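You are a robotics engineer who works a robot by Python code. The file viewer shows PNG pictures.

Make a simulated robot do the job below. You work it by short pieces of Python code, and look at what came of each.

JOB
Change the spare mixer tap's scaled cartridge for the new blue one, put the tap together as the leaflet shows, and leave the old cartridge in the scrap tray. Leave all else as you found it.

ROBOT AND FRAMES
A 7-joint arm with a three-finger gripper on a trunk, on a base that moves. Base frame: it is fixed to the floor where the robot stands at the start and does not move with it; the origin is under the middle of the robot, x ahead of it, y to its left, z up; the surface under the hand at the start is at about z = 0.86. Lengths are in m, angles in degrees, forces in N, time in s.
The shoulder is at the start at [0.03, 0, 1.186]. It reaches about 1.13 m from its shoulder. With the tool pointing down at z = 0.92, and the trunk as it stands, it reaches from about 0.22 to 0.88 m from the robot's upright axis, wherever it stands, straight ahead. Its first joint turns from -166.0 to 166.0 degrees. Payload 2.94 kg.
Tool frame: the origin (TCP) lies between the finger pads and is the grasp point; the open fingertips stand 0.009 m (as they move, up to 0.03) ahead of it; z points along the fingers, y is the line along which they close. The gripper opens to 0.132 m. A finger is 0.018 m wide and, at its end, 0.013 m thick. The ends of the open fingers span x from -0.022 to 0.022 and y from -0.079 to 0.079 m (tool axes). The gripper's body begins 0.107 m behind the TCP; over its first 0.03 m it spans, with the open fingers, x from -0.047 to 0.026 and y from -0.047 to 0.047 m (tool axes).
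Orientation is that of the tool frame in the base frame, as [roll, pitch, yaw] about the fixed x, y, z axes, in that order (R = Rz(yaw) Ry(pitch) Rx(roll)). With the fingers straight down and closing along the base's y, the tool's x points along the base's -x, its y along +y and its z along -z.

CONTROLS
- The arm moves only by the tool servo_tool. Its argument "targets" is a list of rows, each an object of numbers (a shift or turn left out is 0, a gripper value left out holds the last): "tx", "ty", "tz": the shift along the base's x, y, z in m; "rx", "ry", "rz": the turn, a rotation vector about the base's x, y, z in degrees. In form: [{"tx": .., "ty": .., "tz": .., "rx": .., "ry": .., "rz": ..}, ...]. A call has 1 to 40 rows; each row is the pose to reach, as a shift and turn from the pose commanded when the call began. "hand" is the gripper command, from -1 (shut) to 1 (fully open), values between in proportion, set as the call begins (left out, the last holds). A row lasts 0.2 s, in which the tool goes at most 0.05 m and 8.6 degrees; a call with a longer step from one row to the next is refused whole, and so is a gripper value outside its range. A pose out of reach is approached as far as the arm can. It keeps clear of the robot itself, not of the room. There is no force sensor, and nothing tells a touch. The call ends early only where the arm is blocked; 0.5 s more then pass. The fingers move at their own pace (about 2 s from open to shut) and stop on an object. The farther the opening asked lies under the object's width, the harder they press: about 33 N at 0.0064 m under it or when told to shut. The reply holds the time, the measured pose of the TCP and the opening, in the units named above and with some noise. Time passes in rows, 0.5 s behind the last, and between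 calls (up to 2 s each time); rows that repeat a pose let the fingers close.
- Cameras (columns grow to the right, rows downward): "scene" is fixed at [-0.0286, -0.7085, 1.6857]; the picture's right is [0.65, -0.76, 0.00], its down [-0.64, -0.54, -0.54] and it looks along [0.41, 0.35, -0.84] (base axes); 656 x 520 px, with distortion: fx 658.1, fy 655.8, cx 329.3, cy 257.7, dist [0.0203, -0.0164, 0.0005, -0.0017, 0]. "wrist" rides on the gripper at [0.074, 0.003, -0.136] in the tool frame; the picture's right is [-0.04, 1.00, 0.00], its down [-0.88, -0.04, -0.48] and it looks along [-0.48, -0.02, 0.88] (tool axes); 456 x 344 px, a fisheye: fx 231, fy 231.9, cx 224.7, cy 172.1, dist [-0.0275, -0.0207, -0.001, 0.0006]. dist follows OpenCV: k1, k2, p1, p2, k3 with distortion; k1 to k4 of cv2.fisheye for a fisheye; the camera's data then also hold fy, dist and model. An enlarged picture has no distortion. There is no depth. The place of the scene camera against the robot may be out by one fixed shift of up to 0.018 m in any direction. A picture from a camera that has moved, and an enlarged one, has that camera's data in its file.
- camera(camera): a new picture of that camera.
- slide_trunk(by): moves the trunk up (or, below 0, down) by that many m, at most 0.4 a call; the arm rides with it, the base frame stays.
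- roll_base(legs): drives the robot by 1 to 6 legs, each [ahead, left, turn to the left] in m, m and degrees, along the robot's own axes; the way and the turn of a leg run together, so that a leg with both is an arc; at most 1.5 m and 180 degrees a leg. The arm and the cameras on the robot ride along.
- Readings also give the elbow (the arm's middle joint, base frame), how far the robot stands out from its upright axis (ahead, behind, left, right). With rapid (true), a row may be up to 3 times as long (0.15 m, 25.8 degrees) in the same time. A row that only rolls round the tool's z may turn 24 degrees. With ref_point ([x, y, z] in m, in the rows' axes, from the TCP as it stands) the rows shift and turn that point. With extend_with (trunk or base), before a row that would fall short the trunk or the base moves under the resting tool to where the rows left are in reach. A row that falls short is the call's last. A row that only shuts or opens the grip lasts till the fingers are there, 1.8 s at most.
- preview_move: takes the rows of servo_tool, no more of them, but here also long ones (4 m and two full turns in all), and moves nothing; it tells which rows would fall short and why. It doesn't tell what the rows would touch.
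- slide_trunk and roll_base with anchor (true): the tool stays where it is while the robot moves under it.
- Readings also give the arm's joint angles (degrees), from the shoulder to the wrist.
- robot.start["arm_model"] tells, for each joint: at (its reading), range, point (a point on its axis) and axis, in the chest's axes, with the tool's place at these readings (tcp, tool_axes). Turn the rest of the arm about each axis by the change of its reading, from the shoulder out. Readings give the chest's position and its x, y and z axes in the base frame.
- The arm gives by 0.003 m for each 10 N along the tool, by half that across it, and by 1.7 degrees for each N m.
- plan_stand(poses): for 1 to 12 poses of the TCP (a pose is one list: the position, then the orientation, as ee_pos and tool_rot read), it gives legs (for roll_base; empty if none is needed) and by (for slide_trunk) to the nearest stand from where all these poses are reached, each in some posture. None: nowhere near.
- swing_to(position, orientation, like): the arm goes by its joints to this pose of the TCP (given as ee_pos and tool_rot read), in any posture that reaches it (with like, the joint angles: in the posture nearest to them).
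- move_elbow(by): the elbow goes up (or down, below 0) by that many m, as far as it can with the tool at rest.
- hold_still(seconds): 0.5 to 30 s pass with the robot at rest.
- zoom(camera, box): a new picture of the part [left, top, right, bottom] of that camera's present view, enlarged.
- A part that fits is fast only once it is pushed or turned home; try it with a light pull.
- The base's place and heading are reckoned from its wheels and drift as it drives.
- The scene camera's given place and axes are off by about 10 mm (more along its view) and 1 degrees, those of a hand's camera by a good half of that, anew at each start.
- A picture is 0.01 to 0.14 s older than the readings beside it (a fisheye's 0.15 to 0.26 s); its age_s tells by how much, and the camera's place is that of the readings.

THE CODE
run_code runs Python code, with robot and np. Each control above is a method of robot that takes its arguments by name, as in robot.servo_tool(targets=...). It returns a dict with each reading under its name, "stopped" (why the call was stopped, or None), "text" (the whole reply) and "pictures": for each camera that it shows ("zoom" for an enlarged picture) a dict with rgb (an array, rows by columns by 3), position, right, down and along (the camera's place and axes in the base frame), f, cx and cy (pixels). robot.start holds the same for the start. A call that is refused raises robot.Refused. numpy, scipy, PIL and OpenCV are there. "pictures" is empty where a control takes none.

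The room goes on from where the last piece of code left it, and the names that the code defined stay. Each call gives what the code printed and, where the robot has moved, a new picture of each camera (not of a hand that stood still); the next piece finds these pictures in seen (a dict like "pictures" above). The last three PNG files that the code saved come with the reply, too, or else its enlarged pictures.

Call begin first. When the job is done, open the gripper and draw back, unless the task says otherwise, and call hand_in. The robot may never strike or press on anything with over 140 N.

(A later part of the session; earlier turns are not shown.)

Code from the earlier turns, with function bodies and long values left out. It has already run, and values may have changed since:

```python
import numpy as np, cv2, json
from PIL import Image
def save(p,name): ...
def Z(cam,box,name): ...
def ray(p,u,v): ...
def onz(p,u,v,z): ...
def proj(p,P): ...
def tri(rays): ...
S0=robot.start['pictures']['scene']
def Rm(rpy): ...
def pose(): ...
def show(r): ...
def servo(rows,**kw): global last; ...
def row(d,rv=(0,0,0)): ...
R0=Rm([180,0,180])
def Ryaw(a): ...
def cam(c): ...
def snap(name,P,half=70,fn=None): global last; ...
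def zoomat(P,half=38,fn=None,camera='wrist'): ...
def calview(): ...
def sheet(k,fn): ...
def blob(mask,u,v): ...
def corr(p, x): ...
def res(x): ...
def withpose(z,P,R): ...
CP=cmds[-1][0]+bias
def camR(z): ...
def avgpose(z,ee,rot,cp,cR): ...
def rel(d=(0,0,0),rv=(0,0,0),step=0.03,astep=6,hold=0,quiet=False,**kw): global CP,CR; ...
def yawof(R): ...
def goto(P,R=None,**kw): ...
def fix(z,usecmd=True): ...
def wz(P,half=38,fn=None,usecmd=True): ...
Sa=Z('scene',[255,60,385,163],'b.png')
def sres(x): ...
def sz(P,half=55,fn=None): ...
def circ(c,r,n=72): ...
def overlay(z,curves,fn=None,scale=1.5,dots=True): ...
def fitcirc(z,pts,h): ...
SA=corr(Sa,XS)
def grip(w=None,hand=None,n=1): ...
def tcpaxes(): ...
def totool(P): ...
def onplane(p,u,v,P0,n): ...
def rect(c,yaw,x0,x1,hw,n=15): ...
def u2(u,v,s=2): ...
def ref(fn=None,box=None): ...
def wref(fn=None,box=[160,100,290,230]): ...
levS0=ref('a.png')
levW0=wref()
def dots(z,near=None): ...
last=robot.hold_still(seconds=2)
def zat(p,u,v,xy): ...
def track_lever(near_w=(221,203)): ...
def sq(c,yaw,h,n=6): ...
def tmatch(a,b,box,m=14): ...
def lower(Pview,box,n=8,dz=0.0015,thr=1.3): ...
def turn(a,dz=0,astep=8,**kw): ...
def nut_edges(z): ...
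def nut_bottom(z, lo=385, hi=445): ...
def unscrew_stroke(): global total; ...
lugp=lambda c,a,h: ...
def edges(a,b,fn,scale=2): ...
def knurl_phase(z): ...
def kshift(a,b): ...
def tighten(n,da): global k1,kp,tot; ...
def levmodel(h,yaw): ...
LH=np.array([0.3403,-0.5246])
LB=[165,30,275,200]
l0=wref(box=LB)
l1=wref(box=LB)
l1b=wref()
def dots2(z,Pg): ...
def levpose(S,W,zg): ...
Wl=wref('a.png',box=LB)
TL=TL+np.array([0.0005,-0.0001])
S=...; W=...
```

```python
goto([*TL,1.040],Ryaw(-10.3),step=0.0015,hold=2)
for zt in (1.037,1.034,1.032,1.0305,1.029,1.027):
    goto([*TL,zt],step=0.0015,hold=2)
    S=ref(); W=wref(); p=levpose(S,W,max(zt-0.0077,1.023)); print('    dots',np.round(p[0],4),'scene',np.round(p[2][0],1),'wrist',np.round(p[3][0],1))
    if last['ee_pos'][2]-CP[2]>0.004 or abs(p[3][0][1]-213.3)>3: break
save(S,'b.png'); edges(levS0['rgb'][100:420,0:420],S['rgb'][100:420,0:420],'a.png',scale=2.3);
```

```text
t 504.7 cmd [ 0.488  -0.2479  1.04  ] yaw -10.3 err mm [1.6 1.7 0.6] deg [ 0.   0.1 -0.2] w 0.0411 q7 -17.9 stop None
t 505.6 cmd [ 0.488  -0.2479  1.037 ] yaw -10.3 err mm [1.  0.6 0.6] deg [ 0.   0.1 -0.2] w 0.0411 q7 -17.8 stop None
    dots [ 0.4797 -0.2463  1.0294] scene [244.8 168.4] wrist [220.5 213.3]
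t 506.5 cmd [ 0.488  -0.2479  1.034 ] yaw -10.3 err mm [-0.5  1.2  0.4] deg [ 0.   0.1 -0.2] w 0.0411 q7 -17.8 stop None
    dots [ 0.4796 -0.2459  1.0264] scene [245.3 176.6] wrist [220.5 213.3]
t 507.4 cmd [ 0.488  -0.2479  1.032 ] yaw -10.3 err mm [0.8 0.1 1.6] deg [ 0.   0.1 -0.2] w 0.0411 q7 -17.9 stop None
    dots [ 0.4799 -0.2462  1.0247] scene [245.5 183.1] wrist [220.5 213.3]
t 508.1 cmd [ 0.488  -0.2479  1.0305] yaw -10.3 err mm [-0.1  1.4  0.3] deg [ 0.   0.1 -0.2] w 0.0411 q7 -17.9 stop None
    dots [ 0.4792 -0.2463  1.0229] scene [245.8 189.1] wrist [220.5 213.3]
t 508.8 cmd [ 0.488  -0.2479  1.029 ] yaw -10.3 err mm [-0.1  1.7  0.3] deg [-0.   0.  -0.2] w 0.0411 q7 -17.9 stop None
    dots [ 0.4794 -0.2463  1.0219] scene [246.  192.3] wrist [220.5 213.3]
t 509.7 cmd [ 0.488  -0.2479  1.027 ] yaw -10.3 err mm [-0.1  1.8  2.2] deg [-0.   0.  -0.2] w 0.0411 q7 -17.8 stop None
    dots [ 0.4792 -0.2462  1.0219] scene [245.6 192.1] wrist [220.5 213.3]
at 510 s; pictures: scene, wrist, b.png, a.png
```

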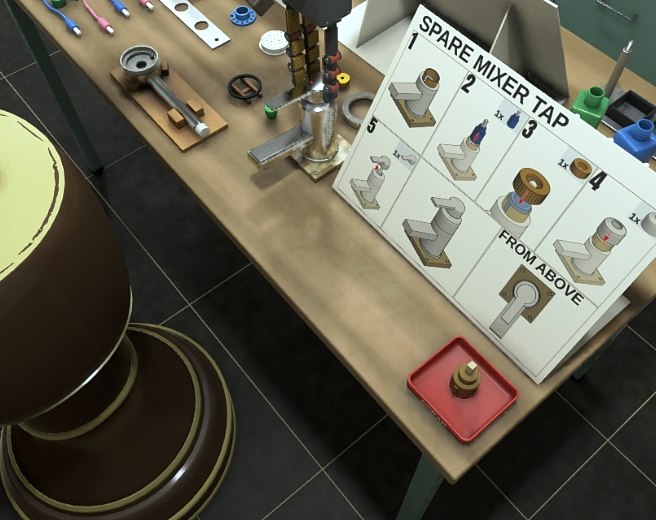

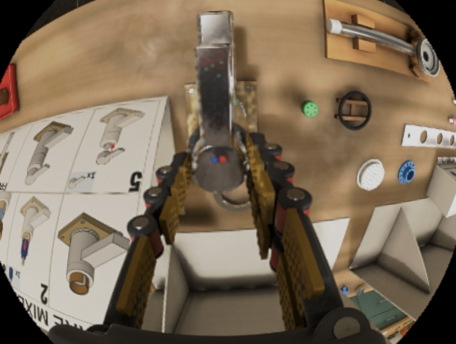

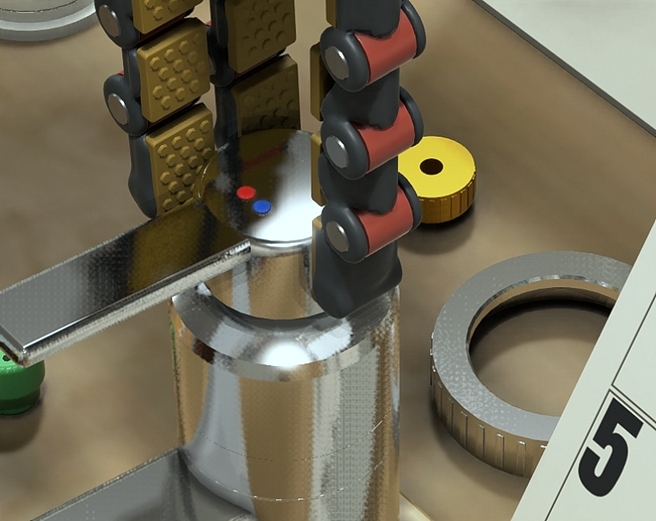

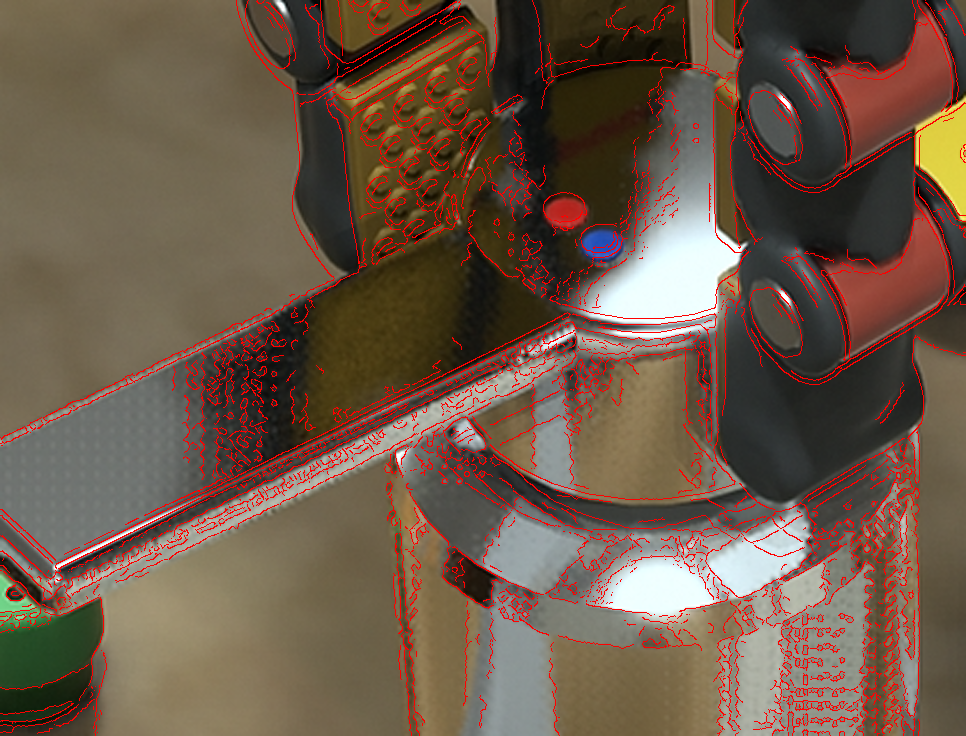

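```python
def chk():
    S=ref(); W=wref(); p=levpose(S,W,1.023); print('    dots',np.round(p[0],4),'scene',np.round(p[2][0],1),'wrist',np.round(p[3][0],1)); return S
goto([*TL,1.025],step=0.001,hold=2); chk()
goto([*TL,1.023],step=0.001,hold=3); chk()
goto([*TL,1.029],step=0.002,hold=2); chk()
goto([*TL,1.030],step=0.001,hold=3); chk()
goto([*TL,1.031],step=0.001,hold=3); S=chk(); save(S,'b.png')
```

```text
t 510.6 cmd [ 0.488  -0.2479  1.025 ] yaw -10.3 err mm [-0.1  1.8  4.2] deg [-0.1  0.  -0.2] w 0.0411 q7 -17.8 stop None
    dots [ 0.479  -0.2462  1.0219] scene [245.5 192.1] wrist [220.5 213.3]
t 511.7 cmd [ 0.488  -0.2479  1.023 ] yaw -10.3 err mm [-0.1  1.8  6.2] deg [-0.1  0.  -0.2] w 0.0411 q7 -17.8 stop None
    dots [ 0.4789 -0.2461  1.0218] scene [245.5 192.1] wrist [220.5 213.3]
t 512.8 cmd [ 0.488  -0.2479  1.029 ] yaw -10.3 err mm [-0.1  1.9  0.4] deg [-0.   0.  -0.2] w 0.0411 q7 -17.9 stop None
    dots [ 0.4793 -0.2461  1.022 ] scene [245.3 191.7] wrist [220.6 213.3]
t 513.7 cmd [ 0.488  -0.2479  1.03  ] yaw -10.3 err mm [-0.1  2.  -0.4] deg [-0.   0.  -0.2] w 0.0411 q7 -17.9 stop None
    dots [ 0.4793 -0.2461  1.0224] scene [245.  190.6] wrist [220.5 213.3]
t 514.6 cmd [ 0.488  -0.2479  1.031 ] yaw -10.3 err mm [-0.1  2.1 -1.2] deg [-0.   0.  -0.2] w 0.0411 q7 -18.0 stop None
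    dots [ 0.4794 -0.246   1.0226] scene [244.6 189.9] wrist [220.5 213.3]
at 515 s; pictures: scene, wrist, b.png
```

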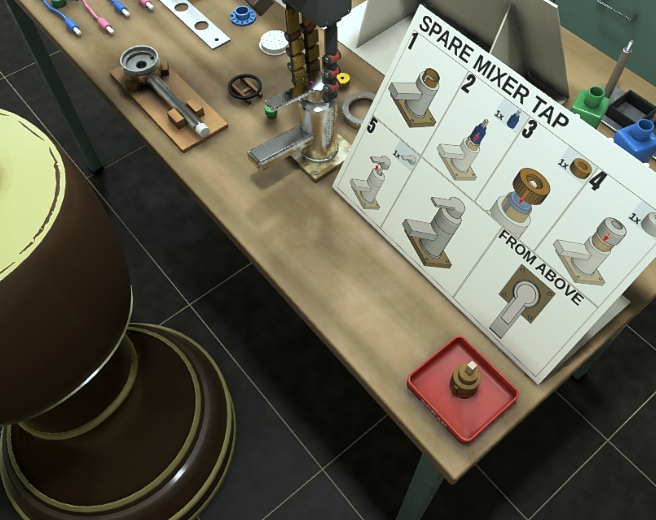

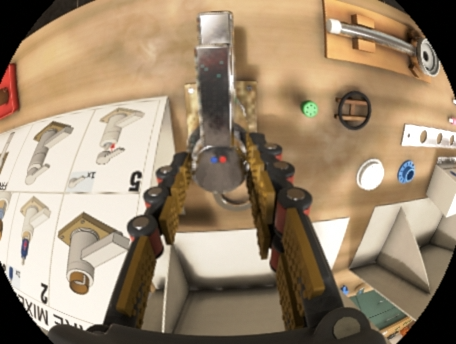

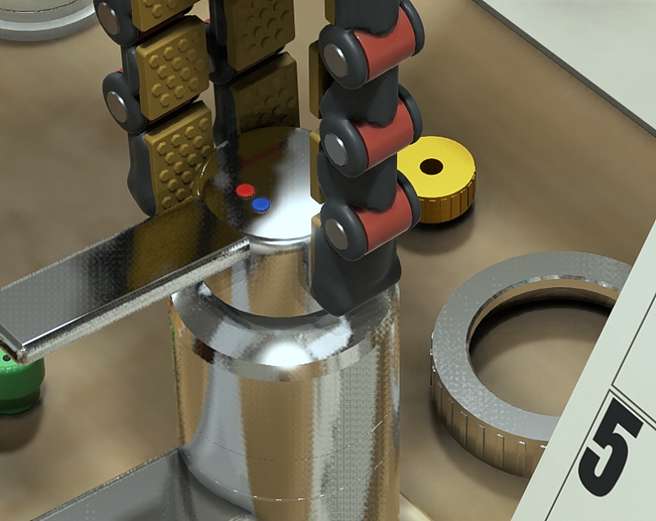

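```python
goto([*TL,1.032],step=0.001,hold=3); S=chk()
last=robot.hold_still(seconds=1.5); print(last['ee_pos']); S=chk(); save(S,'b.png')
```

```text
t 515.5 cmd [ 0.488  -0.2479  1.032 ] yaw -10.3 err mm [-0.1  2.1 -2.2] deg [-0.   0.  -0.2] w 0.0411 q7 -18.0 stop None
    dots [ 0.4794 -0.246   1.0227] scene [244.4 189.7] wrist [220.6 213.3]
[0.4878, -0.2458, 1.0298]
    dots [ 0.4794 -0.246   1.0227] scene [244.5 189.7] wrist [220.6 213.3]
at 517 s; pictures: scene, wrist, b.png
```

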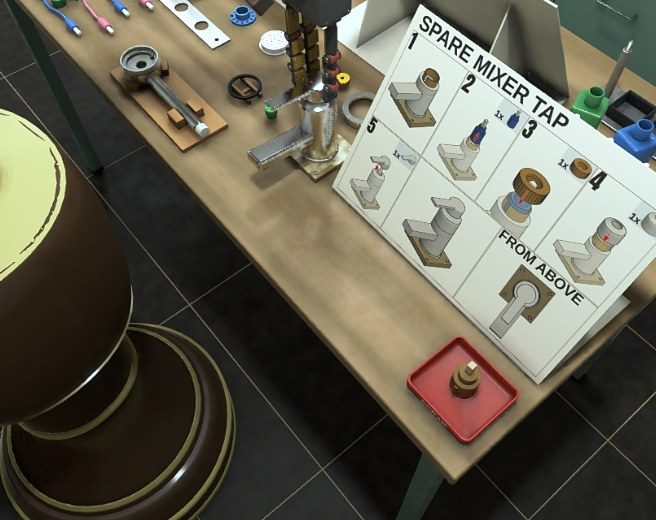

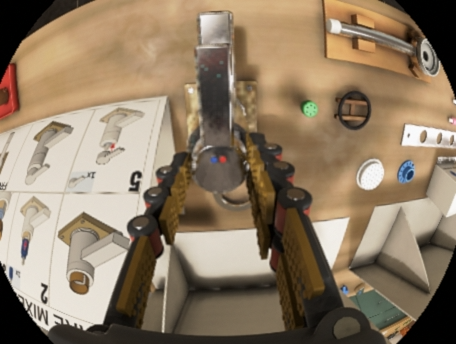

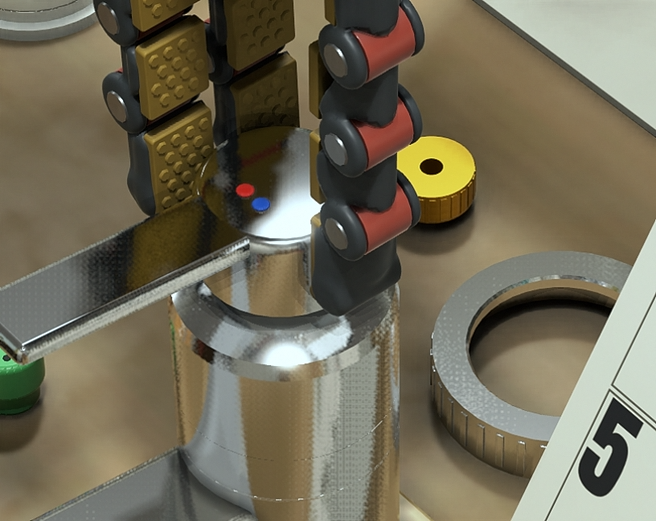

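```python
goto([*TL,1.026],step=0.0015,hold=2); chk()
goto([*TL,1.0292],step=0.0015,hold=2); chk()
grip(0.046,n=2); grip(0.08,n=2)
goto([*TL,1.10],step=0.012,quiet=True)
goto([0.55,-0.26,1.16],Ryaw(-11),hold=2)
fa=wz([0.47,-0.244,1.0],62,'a.png')
fS=ref('b.png',[255,60,385,163])
edges(Sa['rgb'],fS['rgb'],'c.png',scale=1.6);
```

```text
t 518.3 cmd [ 0.488  -0.2479  1.026 ] yaw -10.3 err mm [-0.2  2.1  3.8] deg [-0.1 -0.2 -0.2] w 0.0411 q7 -18.0 stop None
    dots [ 0.479  -0.2459  1.0226] scene [244.5 189.6] wrist [220.5 213.4]
t 519.4 cmd [ 0.488  -0.2479  1.0292] yaw -10.3 err mm [-0.2  2.1  0.6] deg [-0.1 -0.2 -0.2] w 0.0411 q7 -18.0 stop None
    dots [ 0.4792 -0.246   1.0226] scene [244.5 189.7] wrist [220.5 213.4]
t 520.4 hand -0.303 w 0.0464 err [ 0.5  0.2 -0.6] deg [-0.1 -0.1 -0.2] None
t 521.8 hand 0.212 w 0.0802 err [0.1 0.7 0.1] deg [-0.2  0.1 -0.3] None
t 524.9 cmd [ 0.55 -0.26  1.16] yaw -11.0 err mm [-0.3  0.  -0.5] deg [ 0.1 -0.  -0. ] w 0.0802 q7 -15.6 stop None
at 525 s; pictures: scene, wrist, a.png, b.png, c.png
```

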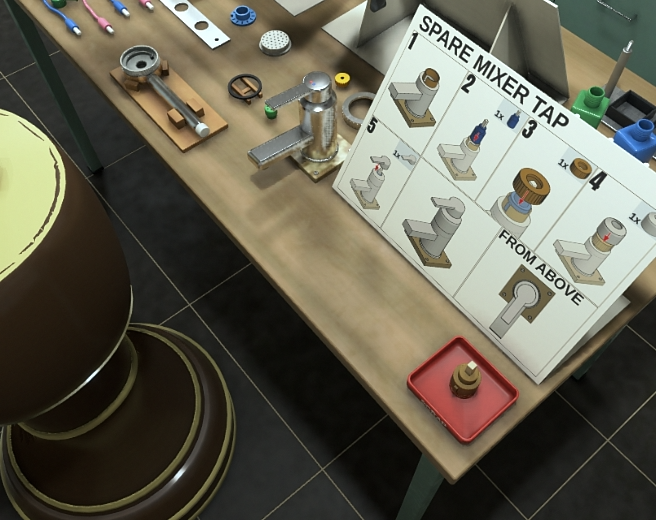

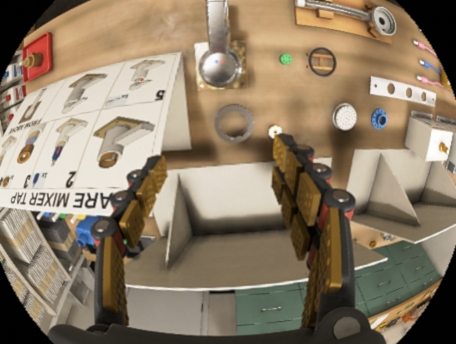

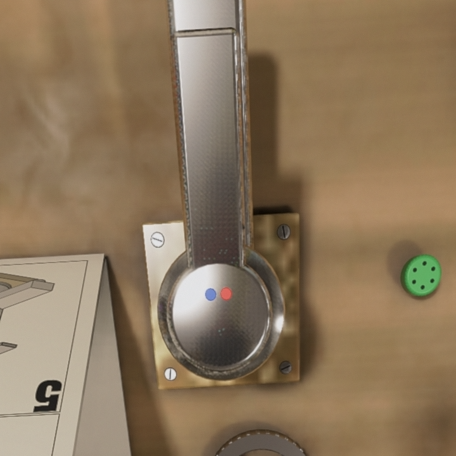

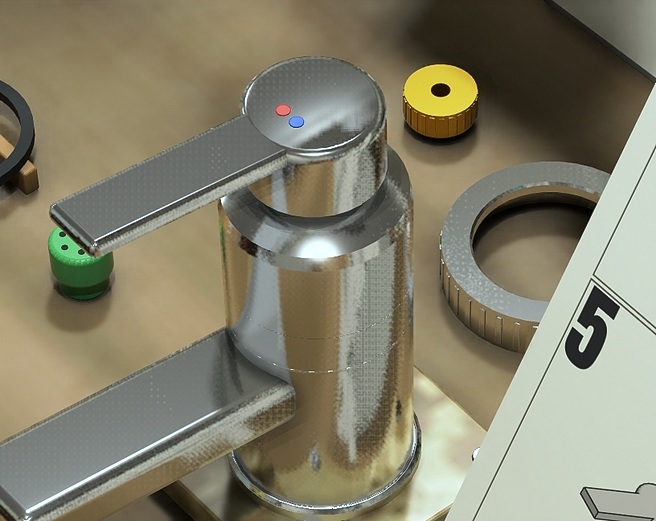

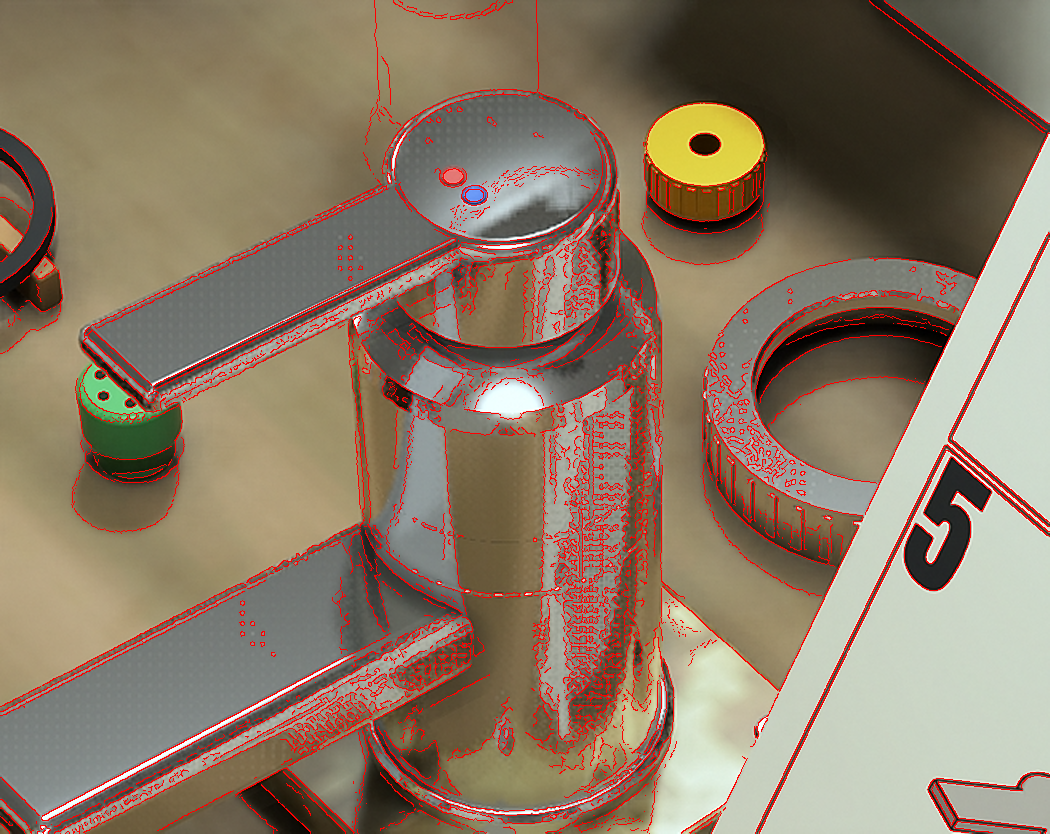

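```python
goto([0.50,-0.24,1.22],R0,quiet=True)
goto([0.33,-0.20,1.23],R0,quiet=True)
grip(hand=1,n=2)
last=robot.hold_still(seconds=3); show(last)
fin=cam('scene')
d=cv2.absdiff(cv2.GaussianBlur(fin['rgb'],(0,0),1),cv2.GaussianBlur(S0['rgb'],(0,0),1))
Image.fromarray(np.hstack([fin['rgb'],np.clip(d.astype(int)*3,0,255).astype(np.uint8)])).save('a.png')
Z('scene',[395,335,530,445],'b.png'); Z('scene',[215,20,395,190],'c.png');
```

```text
t 530.2 hand 1 w 0.1317 err [0.7 0.3 1.6] deg [ 0.3 -0.  -0.2] None
t 533.2 pos [0.3303, -0.1995, 1.2313] rot [179.7, 0.0, 179.8] w 0.1317 stopped None q [34.0, -21.8, 23.3, 112.3, 0.3, 66.3, -34.0]
at 533 s; pictures: scene, wrist, a.png, b.png, c.png
```

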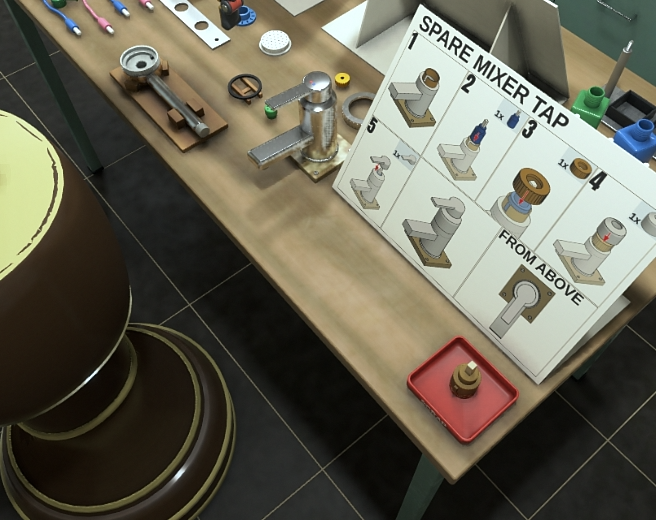

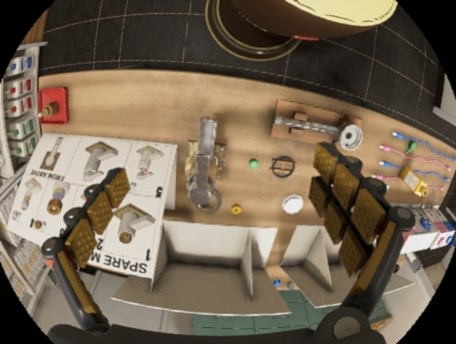

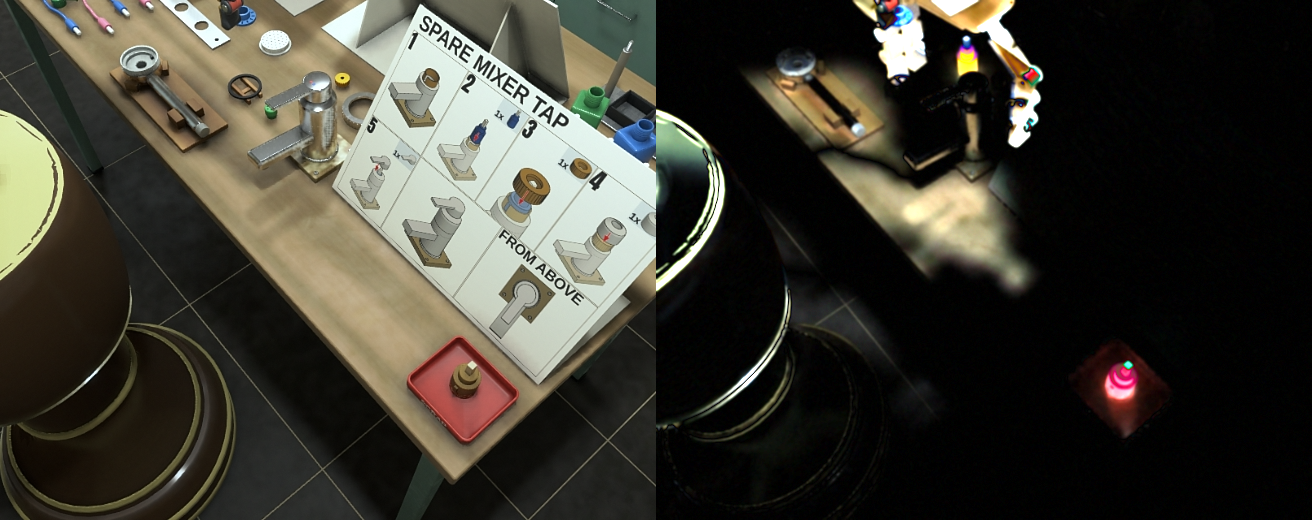

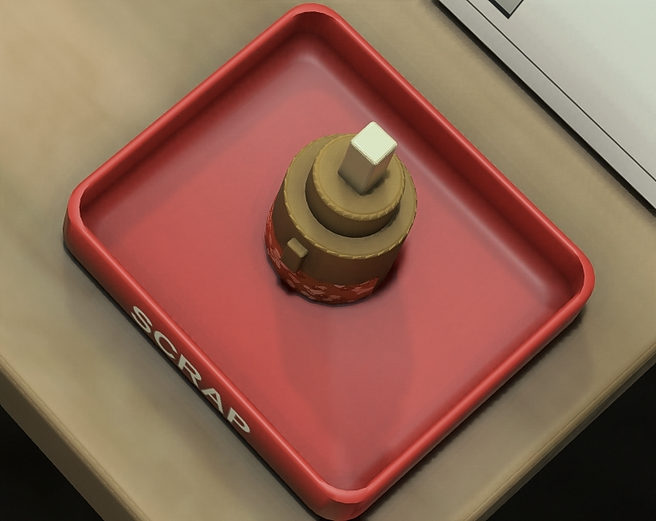

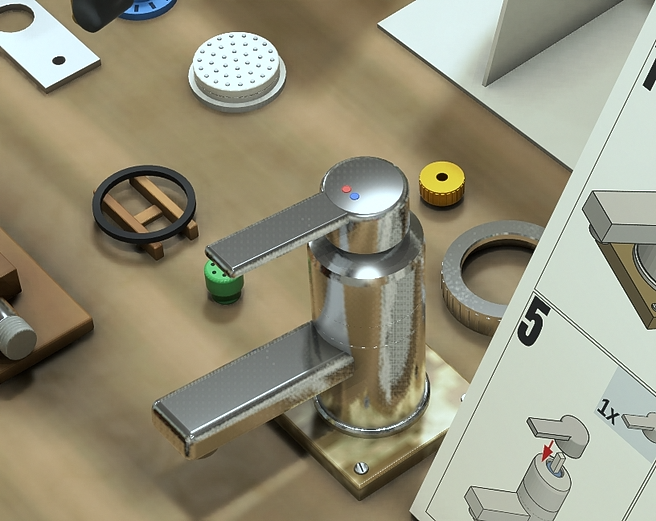

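Request:
hand_in()

```text
Handed in.
```

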